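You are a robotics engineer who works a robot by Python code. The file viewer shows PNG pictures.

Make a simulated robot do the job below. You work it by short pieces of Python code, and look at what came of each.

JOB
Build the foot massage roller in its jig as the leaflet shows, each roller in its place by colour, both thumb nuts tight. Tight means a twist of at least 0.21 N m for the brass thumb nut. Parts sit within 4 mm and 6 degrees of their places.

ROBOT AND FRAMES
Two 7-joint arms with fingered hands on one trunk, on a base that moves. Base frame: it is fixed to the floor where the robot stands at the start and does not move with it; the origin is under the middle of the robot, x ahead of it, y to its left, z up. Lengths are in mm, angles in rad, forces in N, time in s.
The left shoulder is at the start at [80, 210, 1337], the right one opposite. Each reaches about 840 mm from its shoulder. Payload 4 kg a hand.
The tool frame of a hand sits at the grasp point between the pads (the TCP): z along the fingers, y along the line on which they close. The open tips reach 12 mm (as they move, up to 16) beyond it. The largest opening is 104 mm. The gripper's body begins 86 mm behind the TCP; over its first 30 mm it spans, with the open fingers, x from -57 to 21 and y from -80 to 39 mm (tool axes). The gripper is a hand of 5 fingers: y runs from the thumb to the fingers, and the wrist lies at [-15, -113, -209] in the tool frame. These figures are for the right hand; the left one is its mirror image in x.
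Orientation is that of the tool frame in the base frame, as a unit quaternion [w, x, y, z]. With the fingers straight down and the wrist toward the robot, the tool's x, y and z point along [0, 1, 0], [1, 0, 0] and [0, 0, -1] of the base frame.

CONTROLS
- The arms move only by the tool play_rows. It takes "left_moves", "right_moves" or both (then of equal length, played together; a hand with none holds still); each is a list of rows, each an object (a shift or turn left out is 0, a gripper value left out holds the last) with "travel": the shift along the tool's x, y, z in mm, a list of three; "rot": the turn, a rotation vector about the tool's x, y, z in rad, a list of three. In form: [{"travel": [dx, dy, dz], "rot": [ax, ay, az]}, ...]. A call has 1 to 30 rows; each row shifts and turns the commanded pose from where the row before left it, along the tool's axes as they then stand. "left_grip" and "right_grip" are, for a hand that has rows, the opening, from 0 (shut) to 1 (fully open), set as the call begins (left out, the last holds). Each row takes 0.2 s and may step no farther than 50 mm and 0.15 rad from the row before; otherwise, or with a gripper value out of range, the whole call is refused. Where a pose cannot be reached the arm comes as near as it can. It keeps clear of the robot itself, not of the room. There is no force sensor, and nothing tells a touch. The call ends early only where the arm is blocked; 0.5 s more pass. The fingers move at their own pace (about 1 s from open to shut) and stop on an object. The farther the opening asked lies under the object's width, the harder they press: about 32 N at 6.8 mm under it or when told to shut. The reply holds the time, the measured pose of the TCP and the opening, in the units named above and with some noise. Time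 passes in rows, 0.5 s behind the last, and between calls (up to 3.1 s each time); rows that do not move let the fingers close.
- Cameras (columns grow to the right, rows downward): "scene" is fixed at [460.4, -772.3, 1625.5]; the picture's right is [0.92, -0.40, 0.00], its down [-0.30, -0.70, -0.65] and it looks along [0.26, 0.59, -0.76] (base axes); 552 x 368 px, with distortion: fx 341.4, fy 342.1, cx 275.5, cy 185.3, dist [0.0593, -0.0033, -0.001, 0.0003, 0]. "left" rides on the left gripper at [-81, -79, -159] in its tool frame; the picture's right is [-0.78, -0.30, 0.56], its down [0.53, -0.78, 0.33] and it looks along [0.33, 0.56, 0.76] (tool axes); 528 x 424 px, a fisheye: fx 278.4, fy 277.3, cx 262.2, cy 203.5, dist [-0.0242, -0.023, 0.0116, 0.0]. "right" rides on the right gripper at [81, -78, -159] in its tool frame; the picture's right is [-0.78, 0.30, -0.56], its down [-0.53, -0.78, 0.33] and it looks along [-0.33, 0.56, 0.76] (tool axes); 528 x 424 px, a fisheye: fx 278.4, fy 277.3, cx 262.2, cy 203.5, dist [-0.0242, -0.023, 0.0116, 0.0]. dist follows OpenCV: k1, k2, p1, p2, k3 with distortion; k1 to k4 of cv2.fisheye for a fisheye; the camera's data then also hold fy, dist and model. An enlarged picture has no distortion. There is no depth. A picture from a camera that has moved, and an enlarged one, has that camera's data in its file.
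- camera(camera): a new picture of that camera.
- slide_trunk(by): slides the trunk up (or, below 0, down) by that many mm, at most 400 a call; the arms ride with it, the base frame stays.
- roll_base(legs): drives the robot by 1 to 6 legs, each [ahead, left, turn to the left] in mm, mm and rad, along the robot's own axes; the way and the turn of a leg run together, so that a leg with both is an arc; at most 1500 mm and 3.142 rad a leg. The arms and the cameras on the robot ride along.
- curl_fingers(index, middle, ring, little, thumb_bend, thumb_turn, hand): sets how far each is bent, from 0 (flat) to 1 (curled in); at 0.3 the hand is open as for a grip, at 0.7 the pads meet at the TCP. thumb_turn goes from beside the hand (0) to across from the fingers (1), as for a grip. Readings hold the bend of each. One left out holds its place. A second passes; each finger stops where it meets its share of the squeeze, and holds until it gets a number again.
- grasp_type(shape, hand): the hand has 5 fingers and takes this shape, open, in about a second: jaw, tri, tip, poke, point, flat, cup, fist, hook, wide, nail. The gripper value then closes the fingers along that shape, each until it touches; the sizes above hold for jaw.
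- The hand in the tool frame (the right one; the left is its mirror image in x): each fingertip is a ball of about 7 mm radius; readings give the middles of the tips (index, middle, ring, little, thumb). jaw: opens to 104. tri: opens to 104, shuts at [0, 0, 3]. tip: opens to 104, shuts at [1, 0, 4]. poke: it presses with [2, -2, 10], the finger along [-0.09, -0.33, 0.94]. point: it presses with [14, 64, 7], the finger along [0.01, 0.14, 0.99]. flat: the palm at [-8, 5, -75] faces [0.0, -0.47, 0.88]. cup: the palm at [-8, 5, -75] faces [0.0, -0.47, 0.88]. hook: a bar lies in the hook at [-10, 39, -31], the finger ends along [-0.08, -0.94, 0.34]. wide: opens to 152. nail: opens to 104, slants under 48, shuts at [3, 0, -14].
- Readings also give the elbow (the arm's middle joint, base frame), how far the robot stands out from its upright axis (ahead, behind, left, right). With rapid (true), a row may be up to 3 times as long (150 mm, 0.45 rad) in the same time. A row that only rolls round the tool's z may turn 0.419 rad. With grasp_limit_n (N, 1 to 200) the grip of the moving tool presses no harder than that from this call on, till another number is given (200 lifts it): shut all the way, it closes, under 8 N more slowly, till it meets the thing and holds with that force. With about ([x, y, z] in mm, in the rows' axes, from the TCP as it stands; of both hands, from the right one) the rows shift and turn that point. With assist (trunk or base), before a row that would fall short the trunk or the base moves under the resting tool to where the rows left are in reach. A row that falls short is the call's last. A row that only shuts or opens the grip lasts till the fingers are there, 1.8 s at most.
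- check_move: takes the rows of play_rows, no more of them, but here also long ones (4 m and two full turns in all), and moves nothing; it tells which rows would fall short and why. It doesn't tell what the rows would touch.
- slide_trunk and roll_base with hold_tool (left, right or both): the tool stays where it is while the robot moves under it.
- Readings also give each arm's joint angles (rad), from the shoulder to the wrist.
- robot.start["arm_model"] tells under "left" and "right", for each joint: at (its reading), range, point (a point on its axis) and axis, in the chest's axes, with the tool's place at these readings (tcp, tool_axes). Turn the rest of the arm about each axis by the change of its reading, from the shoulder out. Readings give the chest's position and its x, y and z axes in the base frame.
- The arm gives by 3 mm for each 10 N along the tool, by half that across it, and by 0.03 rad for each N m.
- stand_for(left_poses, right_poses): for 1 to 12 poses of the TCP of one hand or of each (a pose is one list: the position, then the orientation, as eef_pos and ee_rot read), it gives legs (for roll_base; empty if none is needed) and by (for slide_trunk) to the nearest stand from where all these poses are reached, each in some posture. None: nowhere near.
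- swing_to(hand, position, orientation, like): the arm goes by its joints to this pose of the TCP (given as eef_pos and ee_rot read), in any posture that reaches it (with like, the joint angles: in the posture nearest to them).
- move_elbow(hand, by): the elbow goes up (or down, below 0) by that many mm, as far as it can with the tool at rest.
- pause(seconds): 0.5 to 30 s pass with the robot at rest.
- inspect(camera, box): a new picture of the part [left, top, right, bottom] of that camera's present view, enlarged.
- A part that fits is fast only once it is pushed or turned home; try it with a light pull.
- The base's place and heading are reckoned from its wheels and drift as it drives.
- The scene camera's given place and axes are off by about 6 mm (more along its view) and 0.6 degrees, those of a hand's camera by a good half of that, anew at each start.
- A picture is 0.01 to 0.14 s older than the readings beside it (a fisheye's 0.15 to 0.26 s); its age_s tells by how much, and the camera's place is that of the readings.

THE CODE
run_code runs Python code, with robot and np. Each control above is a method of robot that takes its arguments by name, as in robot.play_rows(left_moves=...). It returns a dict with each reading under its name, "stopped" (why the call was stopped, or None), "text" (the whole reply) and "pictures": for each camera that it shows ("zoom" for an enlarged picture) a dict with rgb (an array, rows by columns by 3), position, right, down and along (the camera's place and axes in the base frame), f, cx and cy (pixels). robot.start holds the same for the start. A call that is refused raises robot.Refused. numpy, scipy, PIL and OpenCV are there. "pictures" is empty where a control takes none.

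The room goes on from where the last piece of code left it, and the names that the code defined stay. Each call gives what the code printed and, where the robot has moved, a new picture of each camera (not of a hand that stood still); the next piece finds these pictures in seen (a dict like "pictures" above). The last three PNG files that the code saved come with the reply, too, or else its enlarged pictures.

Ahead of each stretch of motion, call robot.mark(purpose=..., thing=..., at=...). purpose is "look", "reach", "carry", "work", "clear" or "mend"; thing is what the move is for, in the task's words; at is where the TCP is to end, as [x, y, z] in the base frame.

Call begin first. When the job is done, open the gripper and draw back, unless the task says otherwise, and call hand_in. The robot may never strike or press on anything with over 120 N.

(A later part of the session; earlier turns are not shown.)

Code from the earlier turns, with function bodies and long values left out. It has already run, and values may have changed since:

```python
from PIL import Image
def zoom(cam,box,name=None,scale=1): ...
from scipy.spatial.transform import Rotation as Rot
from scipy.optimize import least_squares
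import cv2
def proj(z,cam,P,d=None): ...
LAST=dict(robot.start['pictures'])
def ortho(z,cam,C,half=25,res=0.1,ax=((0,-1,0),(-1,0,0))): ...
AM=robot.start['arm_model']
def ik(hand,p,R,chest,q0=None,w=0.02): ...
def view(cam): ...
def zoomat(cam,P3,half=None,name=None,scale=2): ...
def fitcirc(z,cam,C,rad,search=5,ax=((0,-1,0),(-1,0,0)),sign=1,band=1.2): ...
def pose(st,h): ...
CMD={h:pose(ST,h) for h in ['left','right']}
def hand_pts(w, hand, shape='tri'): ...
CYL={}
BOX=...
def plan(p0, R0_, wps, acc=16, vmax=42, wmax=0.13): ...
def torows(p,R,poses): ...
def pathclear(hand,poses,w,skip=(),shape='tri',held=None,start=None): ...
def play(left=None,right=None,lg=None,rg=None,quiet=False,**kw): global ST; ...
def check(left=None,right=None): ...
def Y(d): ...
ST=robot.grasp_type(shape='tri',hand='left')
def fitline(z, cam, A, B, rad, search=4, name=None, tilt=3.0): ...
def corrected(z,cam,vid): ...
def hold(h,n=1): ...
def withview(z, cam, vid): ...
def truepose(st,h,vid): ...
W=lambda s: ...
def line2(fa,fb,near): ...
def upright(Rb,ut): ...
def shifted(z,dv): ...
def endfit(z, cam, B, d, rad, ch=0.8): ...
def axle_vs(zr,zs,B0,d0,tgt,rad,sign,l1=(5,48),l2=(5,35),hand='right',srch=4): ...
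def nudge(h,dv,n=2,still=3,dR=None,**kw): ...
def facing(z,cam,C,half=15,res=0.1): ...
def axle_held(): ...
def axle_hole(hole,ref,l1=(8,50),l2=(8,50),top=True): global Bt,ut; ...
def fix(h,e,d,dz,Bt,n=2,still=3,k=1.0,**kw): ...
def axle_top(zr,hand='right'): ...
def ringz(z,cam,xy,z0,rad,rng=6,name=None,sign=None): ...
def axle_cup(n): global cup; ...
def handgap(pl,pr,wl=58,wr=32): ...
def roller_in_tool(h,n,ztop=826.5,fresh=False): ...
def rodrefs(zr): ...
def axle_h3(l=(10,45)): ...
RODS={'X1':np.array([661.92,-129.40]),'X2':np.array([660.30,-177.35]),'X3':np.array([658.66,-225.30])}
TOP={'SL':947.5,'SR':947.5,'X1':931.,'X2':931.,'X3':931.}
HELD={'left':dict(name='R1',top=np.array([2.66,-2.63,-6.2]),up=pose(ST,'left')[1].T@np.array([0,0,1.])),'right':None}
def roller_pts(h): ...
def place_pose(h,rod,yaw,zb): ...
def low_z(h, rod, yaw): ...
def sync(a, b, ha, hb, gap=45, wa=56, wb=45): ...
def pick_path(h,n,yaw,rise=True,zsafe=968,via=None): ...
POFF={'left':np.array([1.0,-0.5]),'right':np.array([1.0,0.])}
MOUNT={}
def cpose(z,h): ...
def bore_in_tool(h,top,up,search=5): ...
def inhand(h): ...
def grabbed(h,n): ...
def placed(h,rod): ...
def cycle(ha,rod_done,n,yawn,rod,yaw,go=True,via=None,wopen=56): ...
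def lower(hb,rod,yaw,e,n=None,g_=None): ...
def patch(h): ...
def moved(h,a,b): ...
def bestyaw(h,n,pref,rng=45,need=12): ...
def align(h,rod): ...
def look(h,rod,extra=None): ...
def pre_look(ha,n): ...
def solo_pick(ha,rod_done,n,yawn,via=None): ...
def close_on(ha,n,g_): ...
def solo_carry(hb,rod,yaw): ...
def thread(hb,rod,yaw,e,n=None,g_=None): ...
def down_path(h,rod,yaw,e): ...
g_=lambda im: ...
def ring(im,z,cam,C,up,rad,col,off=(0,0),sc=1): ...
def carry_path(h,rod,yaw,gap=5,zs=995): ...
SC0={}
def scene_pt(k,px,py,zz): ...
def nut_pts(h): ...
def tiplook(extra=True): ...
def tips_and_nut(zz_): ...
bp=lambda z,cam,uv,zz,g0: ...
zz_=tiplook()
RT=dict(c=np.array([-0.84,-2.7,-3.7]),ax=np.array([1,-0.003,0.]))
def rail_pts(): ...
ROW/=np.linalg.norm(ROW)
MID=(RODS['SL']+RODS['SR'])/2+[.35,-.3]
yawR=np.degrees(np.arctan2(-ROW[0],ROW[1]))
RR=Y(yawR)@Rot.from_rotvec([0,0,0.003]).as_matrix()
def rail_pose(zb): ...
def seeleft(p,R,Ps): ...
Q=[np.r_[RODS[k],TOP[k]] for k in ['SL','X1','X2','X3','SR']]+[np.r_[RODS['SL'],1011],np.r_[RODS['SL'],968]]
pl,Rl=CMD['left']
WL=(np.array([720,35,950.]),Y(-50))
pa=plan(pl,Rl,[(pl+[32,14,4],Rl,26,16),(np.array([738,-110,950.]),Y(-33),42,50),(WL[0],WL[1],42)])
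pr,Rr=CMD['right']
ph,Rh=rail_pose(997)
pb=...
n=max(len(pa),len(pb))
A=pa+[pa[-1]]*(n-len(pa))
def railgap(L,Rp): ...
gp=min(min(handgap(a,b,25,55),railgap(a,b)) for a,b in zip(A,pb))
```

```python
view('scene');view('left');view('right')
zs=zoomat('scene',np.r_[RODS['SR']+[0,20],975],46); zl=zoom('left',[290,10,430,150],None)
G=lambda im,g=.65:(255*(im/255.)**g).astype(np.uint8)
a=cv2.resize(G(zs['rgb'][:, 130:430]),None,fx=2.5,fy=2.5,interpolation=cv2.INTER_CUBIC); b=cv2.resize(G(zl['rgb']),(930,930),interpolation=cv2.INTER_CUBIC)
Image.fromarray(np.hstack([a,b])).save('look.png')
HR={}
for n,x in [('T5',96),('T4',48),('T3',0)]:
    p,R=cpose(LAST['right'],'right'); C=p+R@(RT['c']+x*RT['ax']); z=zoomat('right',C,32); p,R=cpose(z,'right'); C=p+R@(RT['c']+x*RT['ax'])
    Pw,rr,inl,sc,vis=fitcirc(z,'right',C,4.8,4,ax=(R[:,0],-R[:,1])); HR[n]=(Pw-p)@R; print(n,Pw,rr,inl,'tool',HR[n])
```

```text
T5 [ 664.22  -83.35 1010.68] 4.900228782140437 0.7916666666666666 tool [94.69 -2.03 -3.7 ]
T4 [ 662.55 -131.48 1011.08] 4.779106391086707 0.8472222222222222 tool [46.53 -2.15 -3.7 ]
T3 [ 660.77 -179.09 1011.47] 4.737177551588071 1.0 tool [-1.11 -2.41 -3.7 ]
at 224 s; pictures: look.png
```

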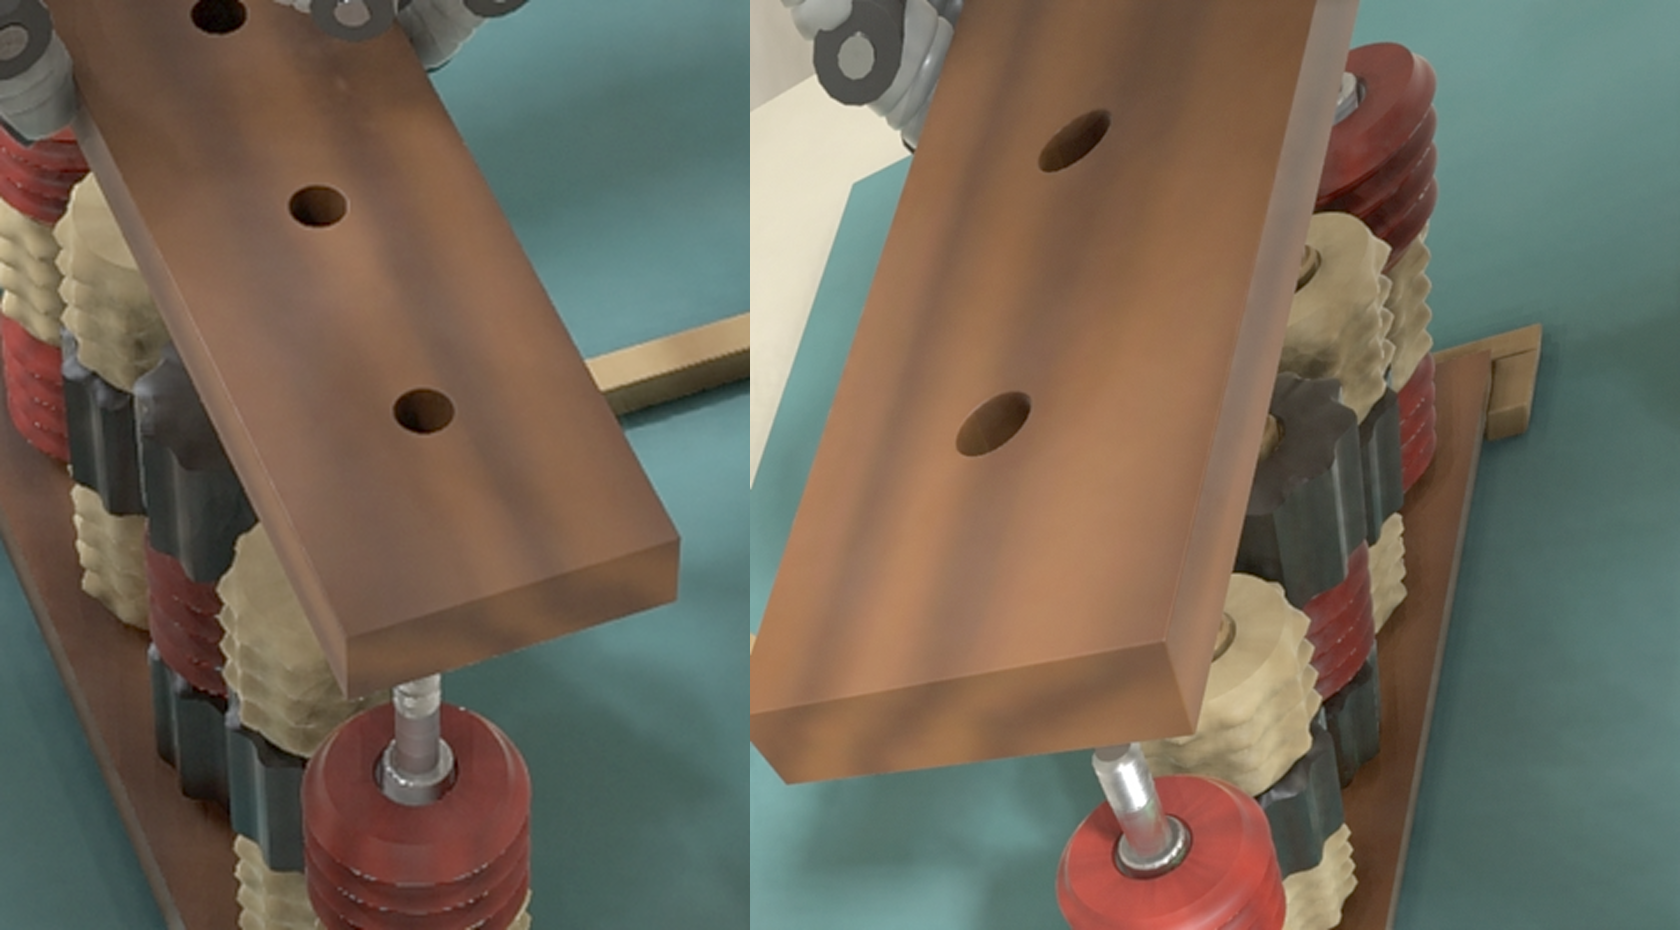

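```python
LB=[290,10,430,150]; ZL0=zl
SOFF=np.array([.35,-.3,0])   # steel rods as the scene camera sees them
# anchor the left camera on the left rod
f=fitline(ZL0,'left',np.r_[RODS['SL'],920],np.r_[RODS['SL'],934],4,4,tilt=.4); print('line',f['a'],f['b'],f['r'],f['sc'],f['n'])
uv=np.array([(1153-750+.5)/930*528-.5,(845+.5)/930*528-.5]); q=bp(ZL0,'left',uv,917.5,RODS['SL']); print('shoulder',q-RODS['SL'])
uv=np.array([(1117-750+.5)/930*528-.5,(750+.5)/930*528-.5]); q=bp(ZL0,'left',uv,947.5,RODS['SL']); print('tip',q-RODS['SL'])
Pw,rr,inl,sc,vis=fitcirc(ZL0,'left',np.r_[RODS['SL'],914.9],16,4,sign=-1); print('roller top',Pw[:2]-RODS['SL'],rr,inl)
o=ortho(ZL0,'left',np.r_[RODS['SL'],917.5],14,0.04,((0,-1,0),(-1,0,0))); o=G(o); c0=(o.shape[0]-1)/2
o2=G(ortho(ZL0,'left',np.r_[RODS['SL'],947.5],14,0.04,((0,-1,0),(-1,0,0))))
for im in (o,o2):
    for k in range(-10,11,2):
        for j in range(-10,11,2): cv2.circle(im,(int(c0+k/.04),int(c0+j/.04)),3 if k==j==0 else 1,(0,255,255),-1)
Image.fromarray(np.hstack([o,o2])).save('look.png')
```

```text
line 1.649070710624455 1.651176192556857 3.9502201697259194 0.7362640472157451 [-0.9  -0.43 -0.  ]
shoulder [-2.87  1.99]
tip [-3.1   1.62]
roller top [0.35 4.03] 15.88644739904544 0.3055555555555556
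at 224 s; pictures: look.png
```

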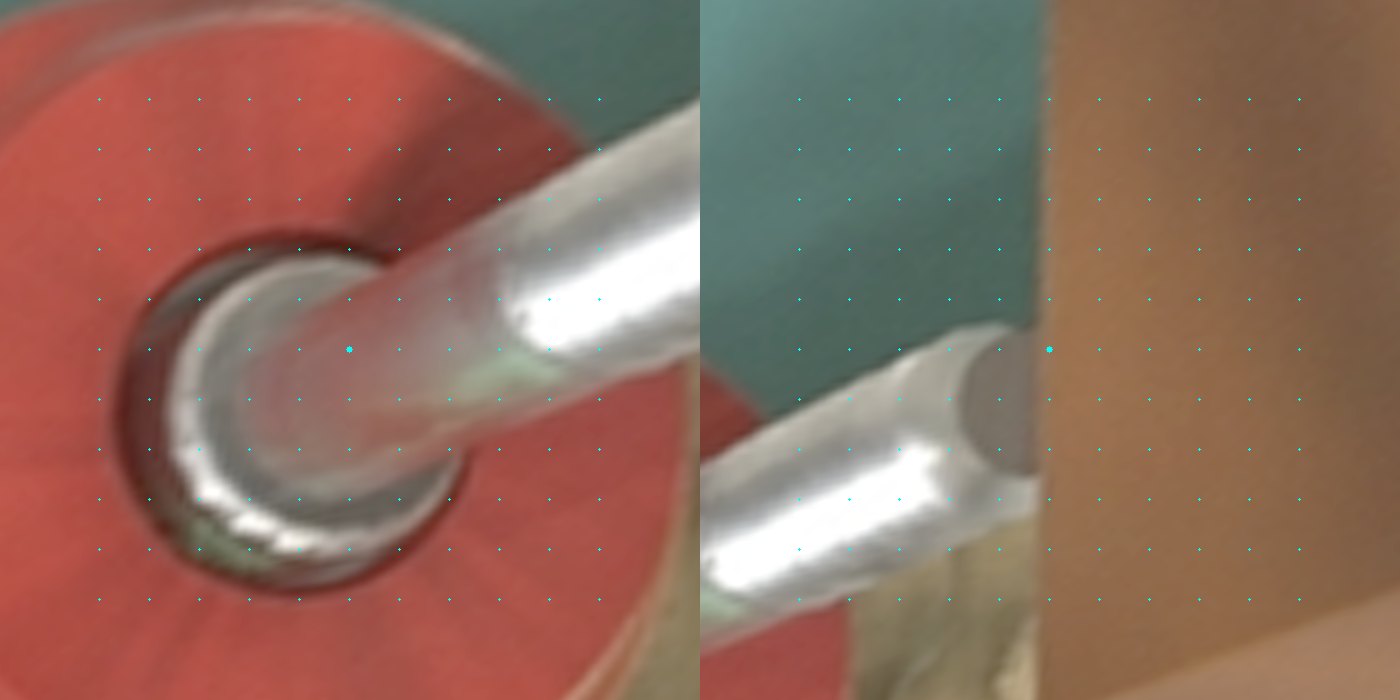

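```python
LOFF=np.array([-2.15,0.6,0]); MID0=(RODS['SL']+RODS['SR'])/2; NRM=np.array([ROW[1],-ROW[0],0])
XH={'T1':-96,'T2':-48,'T3':0,'T4':48,'T5':96}
def railfit(zb_guess,show=True,usel=('T5','T4'),uses=('T1','T2')):
    zs=zoomat('scene',np.r_[RODS['SR']+[0,25],zb_guess],46); zl=dict(ZL0); zl['rgb']=zoom('left',LB,None)['rgb']
    obs=[]
    for z,cam,off,names in [(zs,'scene',SOFF,uses),(zl,'left',LOFF,usel)]:
        for n in names:
            C=np.r_[MID0,zb_guess+16]+XH[n]*ROW+off
            Pw,rr,inl,sc,vis=fitcirc(z,cam,C,4.8,7); Pw,rr,inl,sc,vis=fitcirc(z,cam,Pw,4.8,1.2)
            print('  ',cam,n,'on plane',Pw-C,'r %.2f inl %.2f'%(rr,inl))
            if abs(rr-4.8)<.3 and inl>.5: o=np.array(z['position'])-off; d=Pw-off-o; obs.append((n,o,d/np.linalg.norm(d)))
    zt=(pose(ST,'right')[0][2]+CMD['right'][0][2])/2-12.3
    def hole(x,n): return np.r_[MID0,0]+x[0]*NRM+x[1]*ROW+[0,0,x[2]+16]+XH[n]*(ROW+x[3]/96*NRM+[0,0,x[4]/96])
    def res(x): return np.r_[np.concatenate([np.cross(hole(x,n)-o,d) for n,o,d in obs])/.25,(x[2]-zt)/1.5,x[4]/1.5]
    s=least_squares(res,[0,0,zt,0,0]); x=s.x
    print('across: left hole %.2f right hole %.2f | along %.2f | bottom z left %.1f right %.1f | rms %.2f'%(x[0]+x[3],x[0]-x[3],x[1],x[2]+x[4],x[2]-x[4],np.sqrt(np.mean(s.fun[:-2]**2))*.25))
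    if show:
        a=G(zs['rgb'][:,130:430]); a=cv2.resize(a,(426,528),interpolation=cv2.INTER_CUBIC)
        Image.fromarray(np.hstack([a,G(zl['rgb'])])).save('look.png')
    return x
xr=railfit(995)
```

```text
scene T1 on plane [ 0.84 -2.67  0.  ] r 4.81 inl 0.99
   scene T2 on plane [ 0.72 -2.24  0.  ] r 4.81 inl 1.00
   left T5 on plane [ 0.58 -3.87  0.  ] r 4.82 inl 0.89
   left T4 on plane [ 0.57 -3.94  0.  ] r 4.75 inl 0.85
across: left hole 0.04 right hole 0.92 | along -2.56 | bottom z left 996.0 right 995.0 | rms 0.04
at 224 s; pictures: look.png
```

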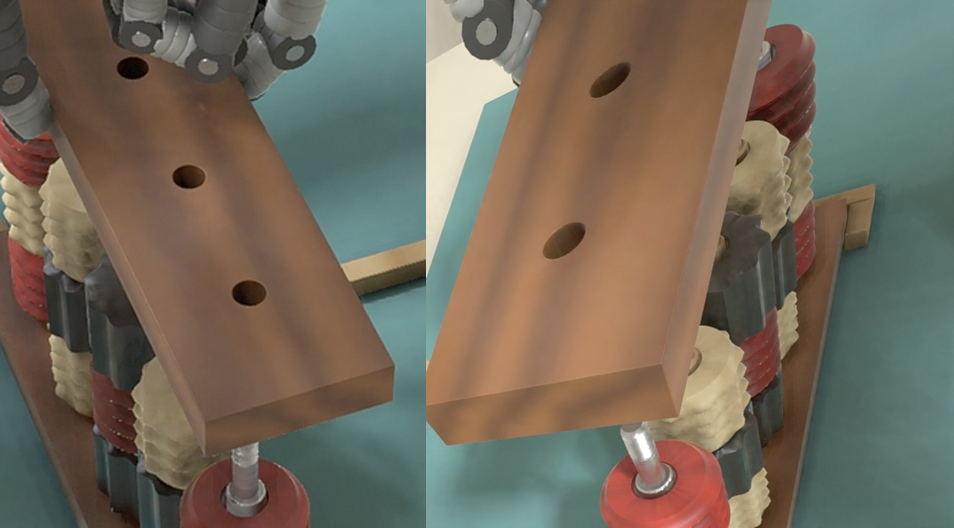

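```python
def rail_to(x,zb,bias=(0,0),v=20,still=3,gain=1.):
    pc,Rc=CMD['right']; t=pc-gain*((x[0]-bias[0])*NRM+(x[1]-bias[1])*ROW)+[0,0,zb-x[2]]
    Rn=Rot.from_rotvec(gain*(np.array([0,0,x[3]/96])-NRM*x[4]/96)).as_matrix()@Rc
    ps=plan(pc,Rc,[(t,Rn,v)],acc=10); robot.mark(purpose='carry',thing='top rail',at=[float(a) for a in t])
    play(right=ps+[ps[-1]]*still)
rail_to(xr,951)
view('scene');view('left'); xr=railfit(951)
```

```text
right [ 663.5 -175.6  964.9] err [ 0.53 -1.27  0.14] rot err [-2.04 -1.45  0.56] w 48.8 q [-0.36  0.04 -0.36  1.94 -0.42 -1.49  0.68] elb [342.8, -361.7, 1035.4]
t 225.7 stopped None chest [273.3, -140.9, 1336.8]
   scene T1 on plane [0.49 0.12 0.  ] r 4.81 inl 1.00
   scene T2 on plane [0.72 0.53 0.  ] r 4.80 inl 0.94
   left T5 on plane [ 2.1  -1.61  0.  ] r 4.86 inl 1.00
   left T4 on plane [ 1.78 -2.03  0.  ] r 4.81 inl 0.99
across: left hole 1.49 right hole 0.25 | along -0.27 | bottom z left 952.6 right 951.7 | rms 0.05
at 226 s; pictures: scene, right, look.png
```

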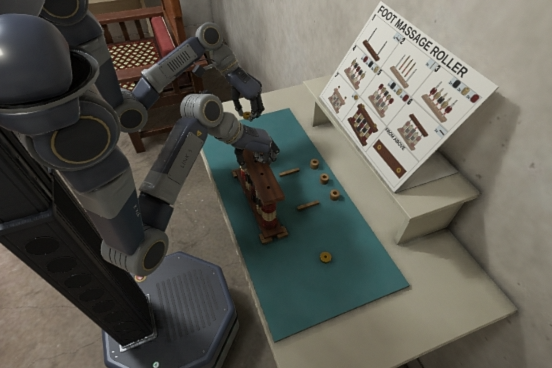

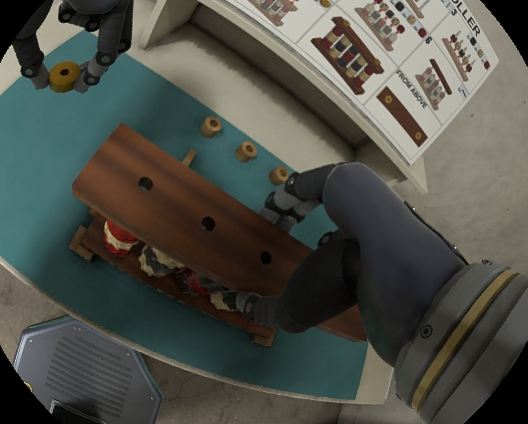

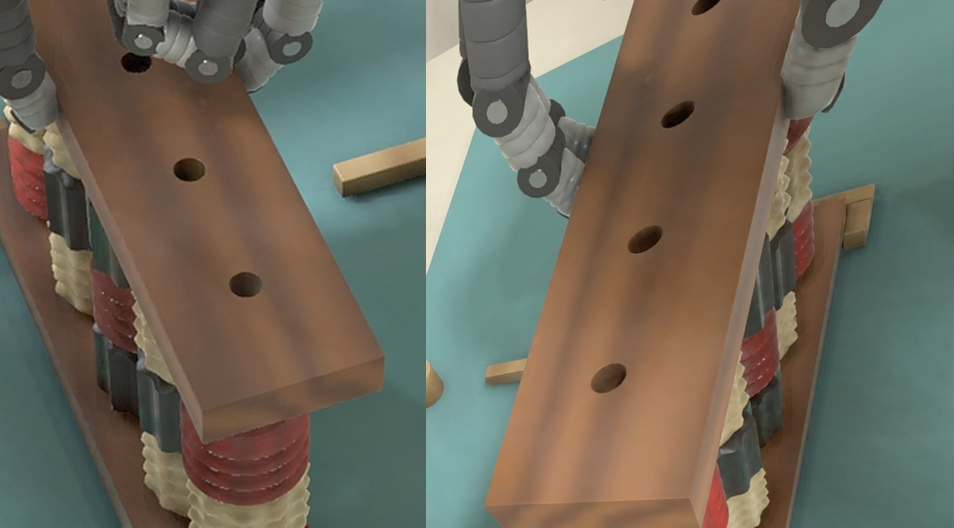

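```python
pc,Rc=CMD['right']; x=xr; t=pc-(x[0]*NRM*1.1+(x[1]+0.2)*ROW); Rn=Rot.from_rotvec(0.8*np.array([0,0,x[3]/96])-0.6*NRM*x[4]/96).as_matrix()@Rc
ps=[(t+[0,0,-dz],Rn) for dz in (1.5,3.5,6,9,13,16.5)]
robot.mark(purpose='carry',thing='top rail',at=[float(a) for a in ps[-1][0]])
play(right=ps+[ps[-1]]*2)
view('scene');view('left'); xr=railfit(936,usel=('T5','T4','T3'))
```

```text
right [ 661.3 -176.5  947.7] err [-0.71 -2.27 -0.56] rot err [-0.68 -2.92 -0.33] w 48.8 q [-0.35  0.01 -0.36  1.91 -0.43 -1.43  0.69] elb [335.5, -362.6, 1035.9]
t 227.7 stopped None chest [273.5, -140.9, 1336.8]
   scene T1 on plane [-1.73 -2.24  0.  ] r 4.84 inl 0.86
   scene T2 on plane [-1.49 -1.97  0.  ] r 4.79 inl 1.00
   left T5 on plane [-0.54 -0.83  0.  ] r 4.81 inl 1.00
   left T4 on plane [-0.74 -0.74  0.  ] r 4.76 inl 1.00
   left T3 on plane [-1.   -0.36  0.  ] r 4.73 inl 1.00
across: left hole -0.22 right hole -1.39 | along -1.39 | bottom z left 935.5 right 935.0 | rms 0.06
at 228 s; pictures: scene, right, look.png
```

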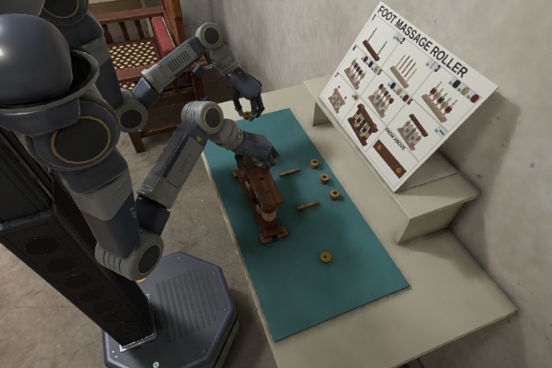

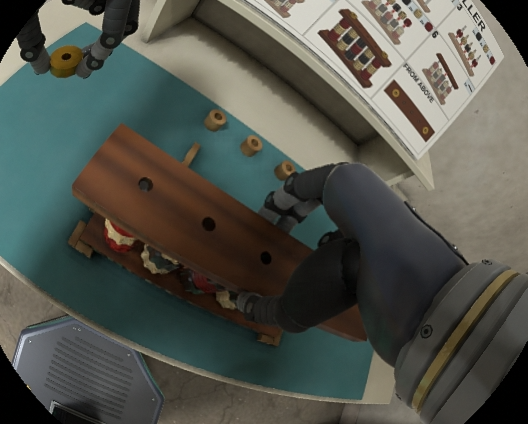

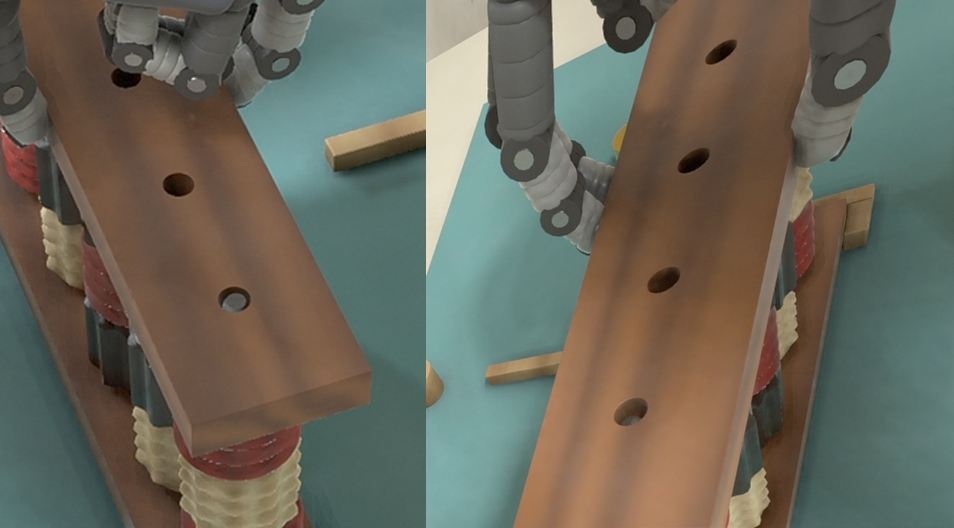

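```python
pc,Rc=CMD['right']; t=pc+0.9*NRM+0.5*ROW; Rn=Rot.from_rotvec([0,0,0.002]).as_matrix()@Rc
ps=[(t+[0,0,-dz],Rn) for dz in (2,4,6,8.5,11.5,14.5,17.5)]
robot.mark(purpose='carry',thing='top rail',at=[float(a) for a in ps[-1][0]])
play(right=ps+[ps[-1]]*2)
view('scene');view('left'); xr=railfit(918,usel=('T4','T3','T2'),uses=('T2',))
```

```text
right [ 663.  -175.1  930. ] err [ 0.07 -1.34 -0.76] rot err [-0.68 -2.92 -2.33] w 49.1 q [-0.35 -0.01 -0.36  1.87 -0.43 -1.36  0.71] elb [327.5, -365.9, 1035.6]
t 229.5 stopped None chest [273.1, -141.0, 1336.8]
   scene T2 on plane [ 0.42 -0.08  0.  ] r 4.80 inl 0.88
   left T4 on plane [0.06 0.58 0.  ] r 4.78 inl 0.88
   left T3 on plane [0.43 0.23 0.  ] r 4.80 inl 0.97
   left T2 on plane [ 0.74 -0.02  0.  ] r 4.76 inl 0.82
across: left hole 0.09 right hole 0.77 | along 0.02 | bottom z left 917.3 right 918.2 | rms 0.07
at 230 s; pictures: scene, right, look.png
```

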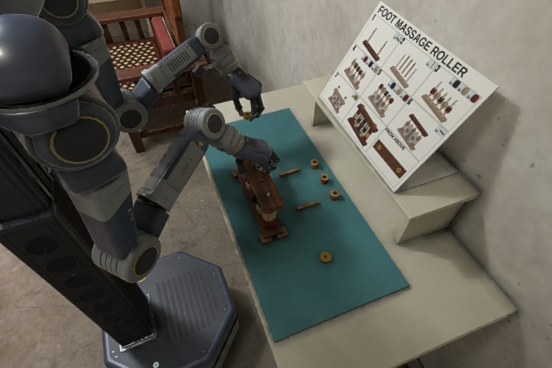

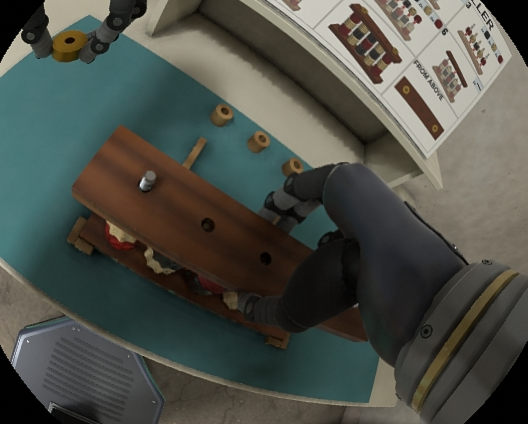

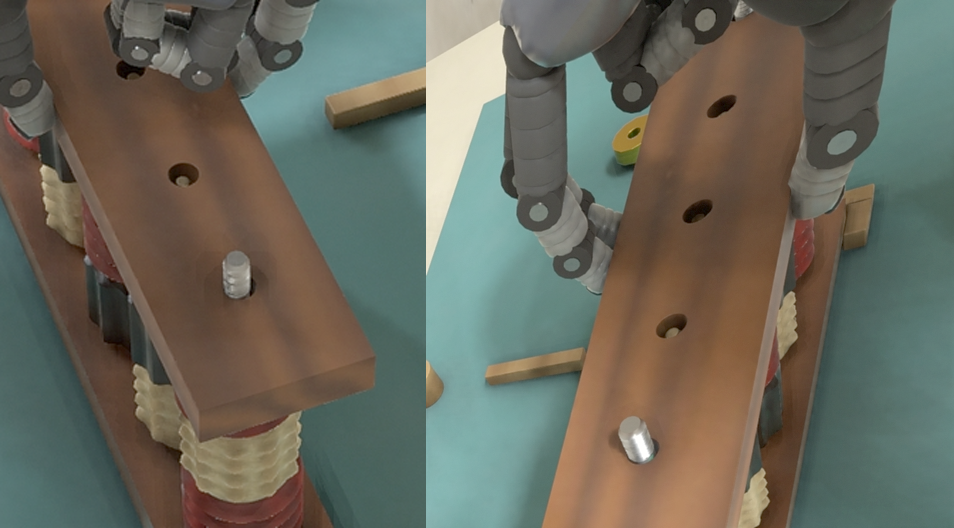

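```python
chest=np.array(ST['chest position']); 
BOX['toprail']=(MID0.copy(),np.array([NRM[0],NRM[1]]),27.5,134.5,917.5,933.5)
for h,k in [('left','SL'),('right','SR')]:
    print(h,np.array(AM[h]['range']).round(2).tolist())
    for sgn in (1,-1):
        q=np.array(ST[h+'_joint angles'])
        for y in range(0,sgn*181,sgn*15):
            q,err,el,mg=ik(h,np.r_[RODS[k],955],Y(y),chest,q)
            if y%30==0: print('  ',y,np.round(q,2),'err %.1f margin %.2f'%(err,mg),np.round(el))
print(ST['text'])
```

```text
left [[-1.87, 1.87], [-1.15, 2.16], [-2.57, 2.57], [0.03, 2.57], [-2.86, 2.86], [-2.01, 2.01], [-3.0, 3.0]]
   0 [-0.21 -0.04 -0.38  1.98 -0.36 -1.39  0.55] err 0.0 margin 0.59 [ 322.   83. 1038.]
   30 [-1.21  0.12  0.5   1.84 -0.66 -1.67  1.08] err 0.0 margin 0.34 [ 348.   49. 1037.]
   60 [-1.59  0.49  1.1   1.62 -1.1  -1.72  1.33] err 0.0 margin 0.28 [ 330.  -64. 1068.]
   90 [-1.49  1.17  1.74  1.39 -1.85 -1.4   1.72] err 0.0 margin 0.38 [ 354. -209. 1223.]
   120 [-1.25  1.29  1.83  1.2  -1.95 -1.58  2.17] err 0.0 margin 0.42 [ 423. -212. 1260.]
   150 [-1.04  1.37  1.94  1.09 -1.92 -1.7   2.58] err 0.0 margin 0.31 [ 483. -196. 1285.]
   180 [-0.92  1.39  1.96  1.11 -1.71 -1.77  2.93] err 0.3 margin 0.07 [ 516. -177. 1290.]
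   0 [-0.21 -0.04 -0.38  1.98 -0.36 -1.39  0.55] err 0.0 margin 0.59 [ 322.   83. 1038.]
   -30 [-0.11 -0.06 -0.23  1.99  0.1  -1.3  -0.18] err 0.0 margin 0.58 [ 315.   78. 1039.]
   -60 [ 0.13  0.07 -0.31  1.87  0.5  -1.5  -0.79] err 0.0 margin 0.51 [ 352.   76. 1036.]
   -90 [ 0.88  0.77 -1.54  1.67  1.27 -1.24 -0.89] err 0.0 margin 0.77 [ 468.  242. 1121.]
   -120 [ 0.65  0.99 -1.56  1.44  1.63 -1.35 -1.38] err 0.0 margin 0.65 [ 537.  237. 1172.]
   -150 [ 0.42  1.17 -1.68  1.24  1.86 -1.5  -1.84] err 0.0 margin 0.51 [ 595.  200. 1223.]
   -180 [ 0.2   1.31 -1.84  1.11  1.97 -1.62 -2.26] err 0.0 margin 0.39 [ 632.  146. 1266.]
right [[-1.87, 1.87], [-1.15, 2.16], [-2.57, 2.57], [0.03, 2.57], [-2.86, 2.86], [-2.01, 2.01], [-3.0, 3.0]]
   0 [-0.1  -0.18 -0.18  2.09 -0.2  -1.29  0.27] err 0.0 margin 0.48 [ 277. -362. 1046.]
   30 [-0.15 -0.13  0.1   2.05  0.3  -1.34 -0.45] err 0.0 margin 0.51 [ 292. -358. 1042.]
   60 [ 0.12  0.04 -0.01  1.9   0.58 -1.63 -1.02] err 0.0 margin 0.37 [ 343. -350. 1036.]
   90 [ 1.13  0.84 -1.63  1.69  1.4  -1.27 -1.07] err 0.0 margin 0.74 [ 429. -562. 1139.]
   120 [ 0.87  1.04 -1.65  1.49  1.7  -1.4  -1.52] err 0.0 margin 0.61 [ 502. -563. 1187.]
   150 [ 0.63  1.21 -1.77  1.32  1.88 -1.52 -1.95] err 0.0 margin 0.49 [ 567. -533. 1237.]
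   180 [ 0.42  1.34 -1.91  1.25  1.93 -1.62 -2.34] err 0.0 margin 0.39 [ 610. -488. 1274.]
   0 [-0.1  -0.18 -0.18  2.09 -0.2  -1.29  0.27] err 0.0 margin 0.48 [ 277. -362. 1046.]
   -30 [ 0.59 -0.14 -1.05  2.   -0.63 -1.51  0.86] err 0.0 margin 0.49 [ 299. -337. 1041.]
   -60 [-1.56  0.23  1.07  1.81 -0.88 -1.79  1.27] err 0.0 margin 0.22 [ 334. -290. 1043.]
   -90 [-1.47  1.13  1.81  1.6  -1.78 -1.28  1.51] err 0.0 margin 0.39 [ 357.  -76. 1214.]
   -120 [-1.24  1.22  1.81  1.41 -1.87 -1.51  1.95] err 0.0 margin 0.50 [ 424.  -76. 1239.]
   -150 [-1.    1.35  1.92  1.28 -1.92 -1.63  2.36] err 0.0 margin 0.38 [ 492.  -93. 1277.]
   -180 [-0.83  1.39  1.98  1.25 -1.8  -1.72  2.72] err 0.1 margin 0.28 [ 536. -119. 1292.]
t: 229.5
left_eef_pos: [717.3, 34.4, 951.0]
left_ee_rot: [-0.001, 0.94, 0.34, -0.001]
left_grip_width: 20.7
left_shape: tri
left_bend: [0.63, 0.62, 1.0, 1.0, 0.61, 1.0]
left_fingertips: [[-8.8, 16.2, 4.3], [8.5, 17.7, 3.9], [25.3, -3.5, -65.4], [37.6, -4.8, -70.2], [0.1, -20.8, 3.1]]
left_joint angles: [0.148, 0.182, 0.075, 1.742, 0.55, -1.588, -0.988]
left_elbow: [386.2, 71.3, 1037.7]
right_eef_pos: [663.0, -175.1, 930.0]
right_ee_rot: [0.004, 0.72, 0.694, -0.002]
right_grip_width: 49.1
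right_shape: tri
right_bend: [0.5, 0.5, 1.0, 1.0, 0.52, 1.0]
right_fingertips: [[8.8, 31.8, 3.3], [-8.7, 33.0, 3.7], [-25.4, -4.0, -66.2], [-37.4, -6.2, -70.9], [-1.2, -32.8, 3.5]]
right_joint angles: [-0.349, -0.012, -0.356, 1.866, -0.435, -1.365, 0.712]
right_elbow: [327.5, -365.9, 1035.6]
right joints allow a turn about the tool's z of: [1.047, -4.189]
trunk travel left (down, up): [-712.0, 128.0]
robot x, y, heading: [272.8, -141.8, -0.009]
stands out: [508.0, 270.0, 330.0, 293.0]
chest position: [273.1, -141.0, 1336.8]
chest axes: [[1.0, -0.0071, -0.0017], [0.0071, 1.0, -0.0003], [0.0017, 0.0003, 1.0]]
at 230 s; pictures: none, as the robot has not moved
```

```python
pc,Rc=CMD['right']
robot.mark(purpose='work',thing='top rail',at=[float(a) for a in pc-[0,0,3.5]])
nudge('right',[0,0,-3.5],n=2,still=1)
view('scene');view('left'); xr=railfit(918,usel=('T4','T3','T2'),uses=('T2',))
h='right'; pc,Rc=CMD[h]; Rn=Y(50)
t=np.r_[np.array([753.8,-428.8])+POFF[h],804.0]-Rn@[0.3,-1.0,0]; print(POFF,t)
pa=hold(h,2)+plan(pc,Rc,[(pc+[0,0,52],Rc,36,16),(np.array([715,-320,978.]),Y(25),42,45),(t+[-6,10,62],Rn,40,25),(t+[0,0,25],Rn,26,10),(t,Rn,14)])
c=pathclear(h,pa[:8],70,skip=['toprail']),pathclear(h,pa,70,skip=['toprail','mat']); print(c,len(pa)); check(right=pa)
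if abs(xr[2]-917.5)<1.2:
    robot.mark(purpose='reach',thing='brass thumb nut',at=[float(a) for a in t])
    play(right=pa+[pa[-1]]*2,rg=70)
    view('right'); z=zoom('right',[205,190,325,310],None); p,R=cpose(z,'right'); Pw,rr,inl,sc,vis=fitcirc(z,'right',np.r_[t[:2],806.1],4.35,7); gN=(Pw-p)@R; print('nut',gN,rr,inl,p)
    Image.fromarray(z['rgb']).save('look2.png')
```

```text
right [ 664.1 -176.   930.1] err [ 1.17 -2.24  2.84] rot err [ 2.1  -5.79  0.51] w 48.9 q [-0.35 -0.01 -0.36  1.86 -0.44 -1.36  0.71] elb [327.5, -365.9, 1035.6]
t 230.3 stopped None chest [272.5, -141.7, 1336.1]
   scene T2 on plane [0.47 0.04 0.  ] r 4.79 inl 0.90
   left T4 on plane [0.37 1.03 0.  ] r 4.78 inl 0.86
   left T3 on plane [0.73 0.75 0.  ] r 4.79 inl 0.96
   left T2 on plane [1.03 0.48 0.  ] r 4.78 inl 0.89
across: left hole 0.56 right hole 0.92 | along 0.29 | bottom z left 917.0 right 918.0 | rms 0.12
{'left': array([ 1. , -0.5]), 'right': array([1., 0.])} [ 755.67 -428.23  804.  ]
([('X2r', 14.9), ('SRt', 20.2), ('X2t', 22.9), ('X3t', 24.3)], [('X2r', 14.9), ('N2', 19.3), ('SRt', 20.2), ('X2t', 22.9)]) 16
every row is in reach
right fingertips at the last pose, as now bent (base frame): [[770.0, -400.0, 801.0], [784.0, -410.0, 801.0], [772.0, -449.0, 871.0], [780.0, -458.0, 876.0], [735.0, -456.0, 802.0]]
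right [ 754.1 -429.3  805.4] err [-1.57 -1.07  1.4 ] rot err [-3.76  1.37 -2.32] w 70.2 q [ 0.35  0.35  0.17  1.05  0.59 -1.32 -1.52] elb [429.9, -379.4, 1049.7]
t 235.4 stopped None chest [273.9, -141.4, 1336.6]
nut [-1.27  2.32 -0.14] 4.31168503807548 0.9861111111111112 [ 753.43 -428.89  805.96]
at 235 s; pictures: scene, right, look.png, look2.png
```

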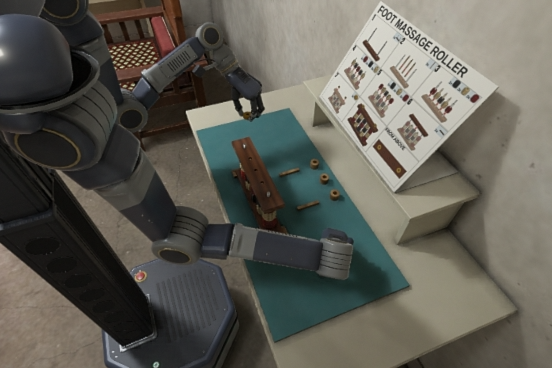

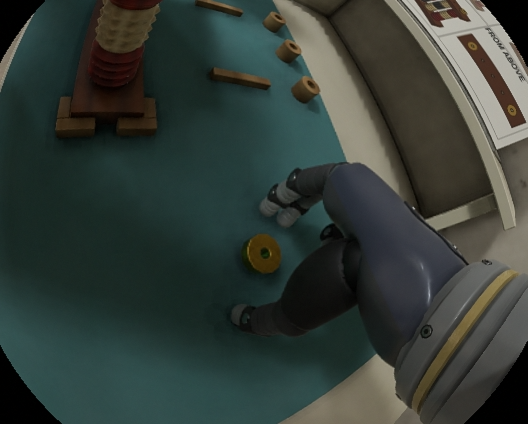

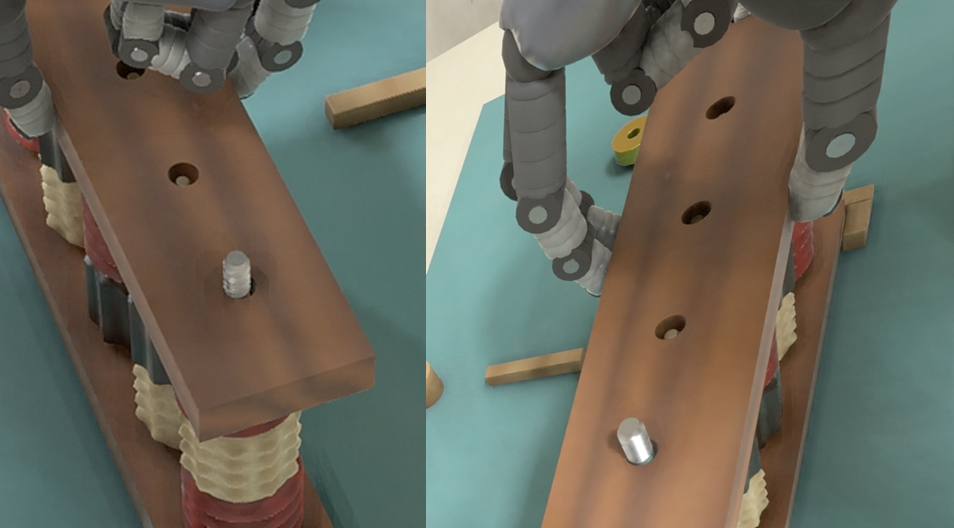

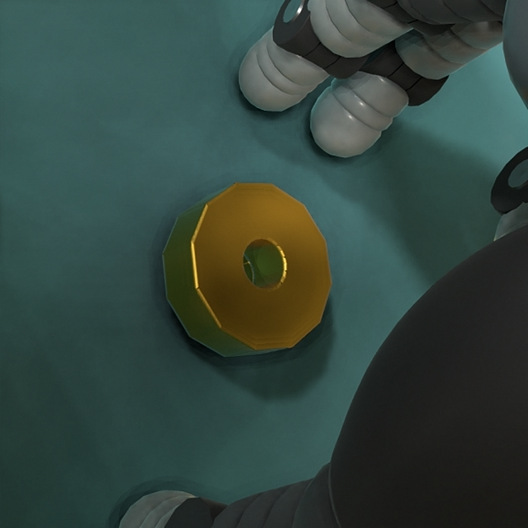

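```python
pc,Rc=CMD['right']; t=pc+Rc@[-1.2,3.3,1.4]
play(right=[(t,Rc)]*6,rg=0,grasp_limit_n=14); print(ST['right_fingertips'])
view('right'); z=zoom('right',[225,210,305,290],None); p,R=cpose(z,'right'); zt=(p[2]+pose(ST,'right')[0][2])/2
Pw,rr,inl,sc,vis=fitcirc(z,'right',p+R@[0,-1,zt-806.1],4.35,6); gN=(Pw-p)@R; print('nut',gN,rr,inl,p)
HELD['right']=dict(name='N2',top=gN,up=np.array([0,0,-1.])); CYL.pop('N2',None)
view('scene'); ims=[z['rgb']]
for k in ['SL','SR']:
    zs=zoomat('scene',np.r_[RODS[k],945],46); SC0[k+'2']=zs; uv=proj(zs,'scene',np.r_[RODS[k],940]); x0,y0=int(uv[0])-44,int(uv[1])-44
    im=cv2.resize(G(zs['rgb'][y0:y0+88,x0:x0+88]),None,fx=6,fy=6,interpolation=cv2.INTER_CUBIC)
    for zz,rad in [(947.5,3),(933.5,4.8)]: ring(im,zs,'scene',np.r_[RODS[k],zz]+SOFF,np.array([0,0,1.]),rad,(0,255,255),(x0,y0),6)
    ims.append(im)
Image.fromarray(np.hstack(ims)).save('look.png')
```

```text
right [ 757.7 -428.5  804.5] err [-1.01 -2.03  1.9 ] rot err [-3.76  1.37 -2.32] w 26.7 q [ 0.34  0.36  0.17  1.03  0.59 -1.3  -1.52] elb [435.3, -379.8, 1045.2]
t 237.1 stopped None chest [273.9, -141.4, 1336.6]
[[8.7, 19.9, 3.9], [-8.7, 17.1, 4.9], [-25.7, -6.7, -54.5], [-35.9, -7.8, -61.9], [0.7, -24.8, 2.7]]
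nut [ 0.17 -2.22 -1.38] 4.305278593963293 0.8472222222222222 [ 757.39 -427.48  804.94]
at 237 s; pictures: scene, right, look.png
```

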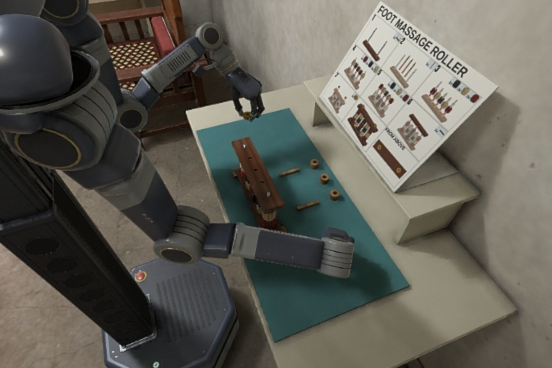

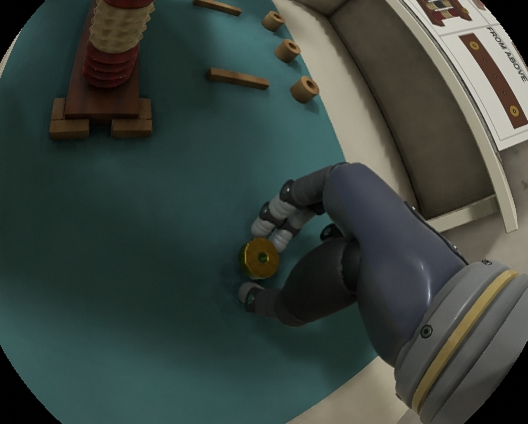

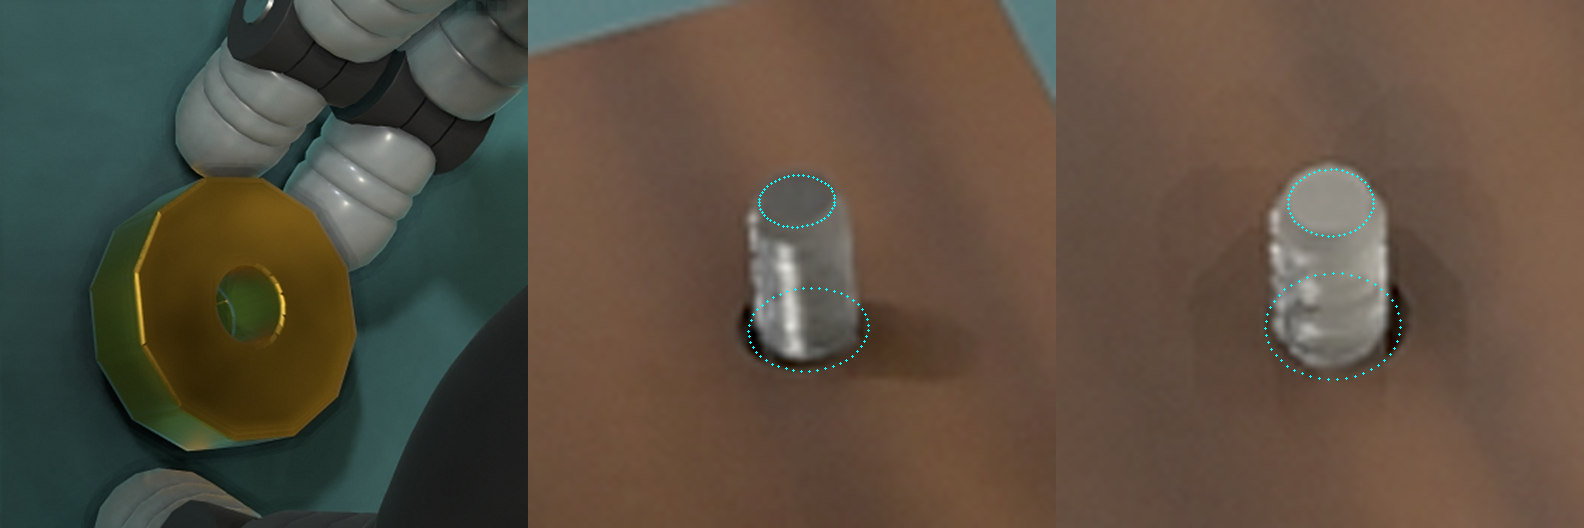

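```python
r_=robot.camera(camera='right'); print({k:r_[k] for k in r_ if k.startswith('right') or k=='t'})
z=zoom('right',[215,215,315,315],None); Image.fromarray(G(z['rgb'])).save('look.png')
```

```text
{}
at 237 s; pictures: look.png
```

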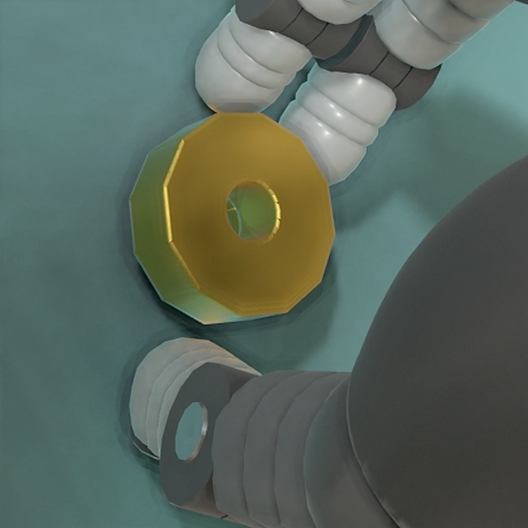

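```python
play(right=hold('right',2),rg=0,grasp_limit_n=14); print(ST['right_fingertips'],ST['right_bend'])
view('right'); z=zoom('right',[215,215,315,315],None); Image.fromarray(G(z['rgb'])).save('look.png')
```

```text
right [ 757.5 -428.5  804.2] err [-1.21 -2.03  1.6 ] rot err [-3.76  1.37 -2.32] w 19.4 q [ 0.34  0.36  0.17  1.03  0.59 -1.3  -1.52] elb [435.3, -379.8, 1045.2]
t 238.1 stopped None chest [274.0, -141.4, 1336.6]
[[8.9, 16.3, 4.6], [-8.2, 13.1, 3.2], [-24.6, -7.3, -60.0], [-36.2, -6.9, -66.2], [0.3, -20.3, 3.1]] [0.63, 0.66, 0.98, 1.0, 0.59, 1.0]
at 238 s; pictures: scene, right, look.png
```

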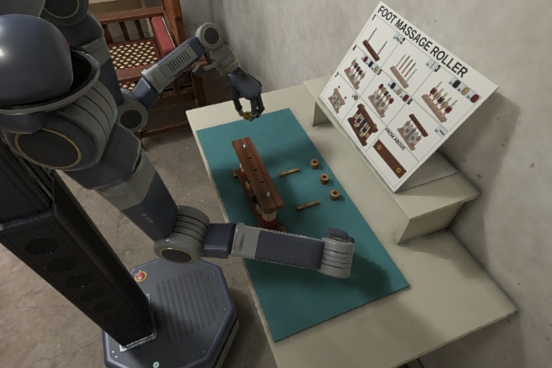

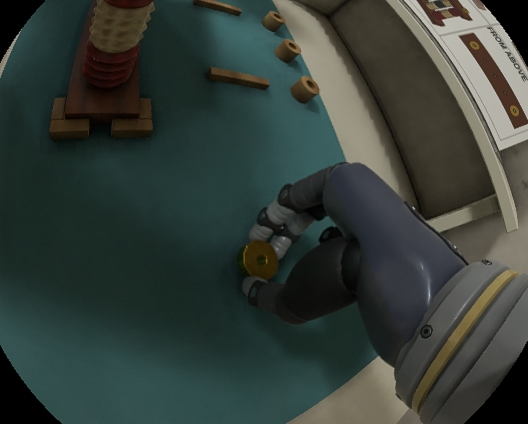

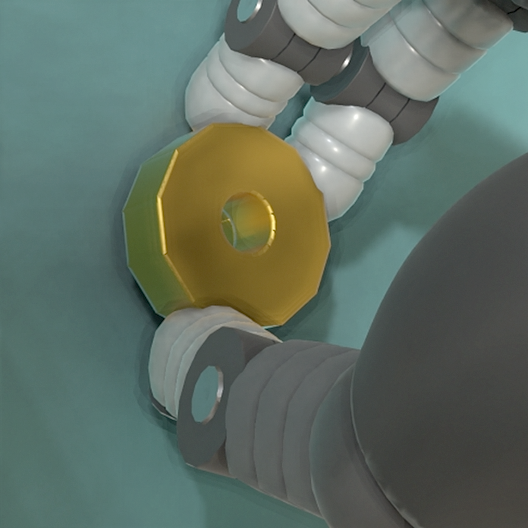

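```python
def nut_in_tool(h,search=4):
    z=zoom(h,[225,210,305,290],None); p,R=cpose(z,h); H=HELD[h]
    Pw,rr,inl,sc,vis=fitcirc(z,h,p+R@H['top'],4.35,search,ax=(R[:,0],-R[:,1])); t=(Pw-p)@R; print(h,'nut in tool',t,'r %.2f inl %.2f'%(rr,inl)); return t,z
HELD['right']['top'],_=nut_in_tool('right'); view('left'); HELD['left']['top'],_=nut_in_tool('left')
NH=15.7
def nut_pose(h,k,yaw,zb):
    Rn=Y(yaw); return np.r_[RODS[k],zb+NH]-Rn@HELD[h]['top'],Rn
pl,Rl=CMD['left']; t,Rn=nut_pose('left','SL',0,952.5); t=t+[1.6,-1.0,0]
pa=plan(pl,Rl,[(np.array([690,-25,980.]),Y(-22),36,30),(t+[0,0,11],Rn,28,8),(t,Rn,10)],acc=12)
pr,Rr=CMD['right']; WR=(np.array([716,-392,950.]),Y(52))
pb=plan(pr,Rr,[(pr+[0,0,50],Rr,30,25),(WR[0],WR[1],40)],acc=12)
n=max(len(pa),len(pb))
print(pathclear('left',pa,22,held=nut_pts('left')),pathclear('right',pb,22,held=nut_pts('right'),skip=['mat']),len(pa),len(pb),handgap(pa[-1],pb[-1],22,22))
robot.mark(purpose='carry',thing='brass thumb nut',at=[float(a) for a in t])
play(left=pa+[pa[-1]]*(n-len(pa)+3),right=pb)
view('scene');view('left');view('right')
zs=zoomat('scene',np.r_[RODS['SL'],955],46); zr=zoomat('right',np.r_[RODS['SL'],950],30); zl=zoom('left',[205,190,335,320],None)
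a=cv2.resize(G(zs['rgb'][106:266,196:356]),(528,528),interpolation=cv2.INTER_CUBIC)
Image.fromarray(np.hstack([a,G(zl['rgb'])]+([G(zr['rgb'])] if zr else []))).save('look.png')
```

```text
right nut in tool [ 0.4  -4.15 -1.38] r 4.31 inl 0.82
left nut in tool [-1.02 -1.65 -2.  ] r 4.36 inl 0.93
[('SLt', 5.2), ('toprail', 19.1), ('SL', 35.1), ('SLr', 37.7)] [('toprail', 65.0), ('SRr', 97.0), ('rail', 100.9), ('SRt', 103.6)] 12 8 186.19385053657646
left [664.5 -80.4 965.3] err [-2.29  1.03 -0.9 ] rot err [ 2.83  2.83 -5.66] w 20.6 q [-0.27 -0.03 -0.3   2.01 -0.35 -1.43  0.53] elb [327.3, 81.2, 1036.4]
right [ 715.8 -394.2  949.9] err [-0.2 -2.2 -0.1] rot err [-3.13  3.19 -4.93] w 18.6 q [ 0.3   0.27  0.14  1.64  0.59 -1.72 -1.2 ] elb [409.5, -366.9, 1041.7]
t 241.4 stopped None chest [273.4, -141.7, 1336.6]
at 241 s; pictures: scene, right, left, look.png
```

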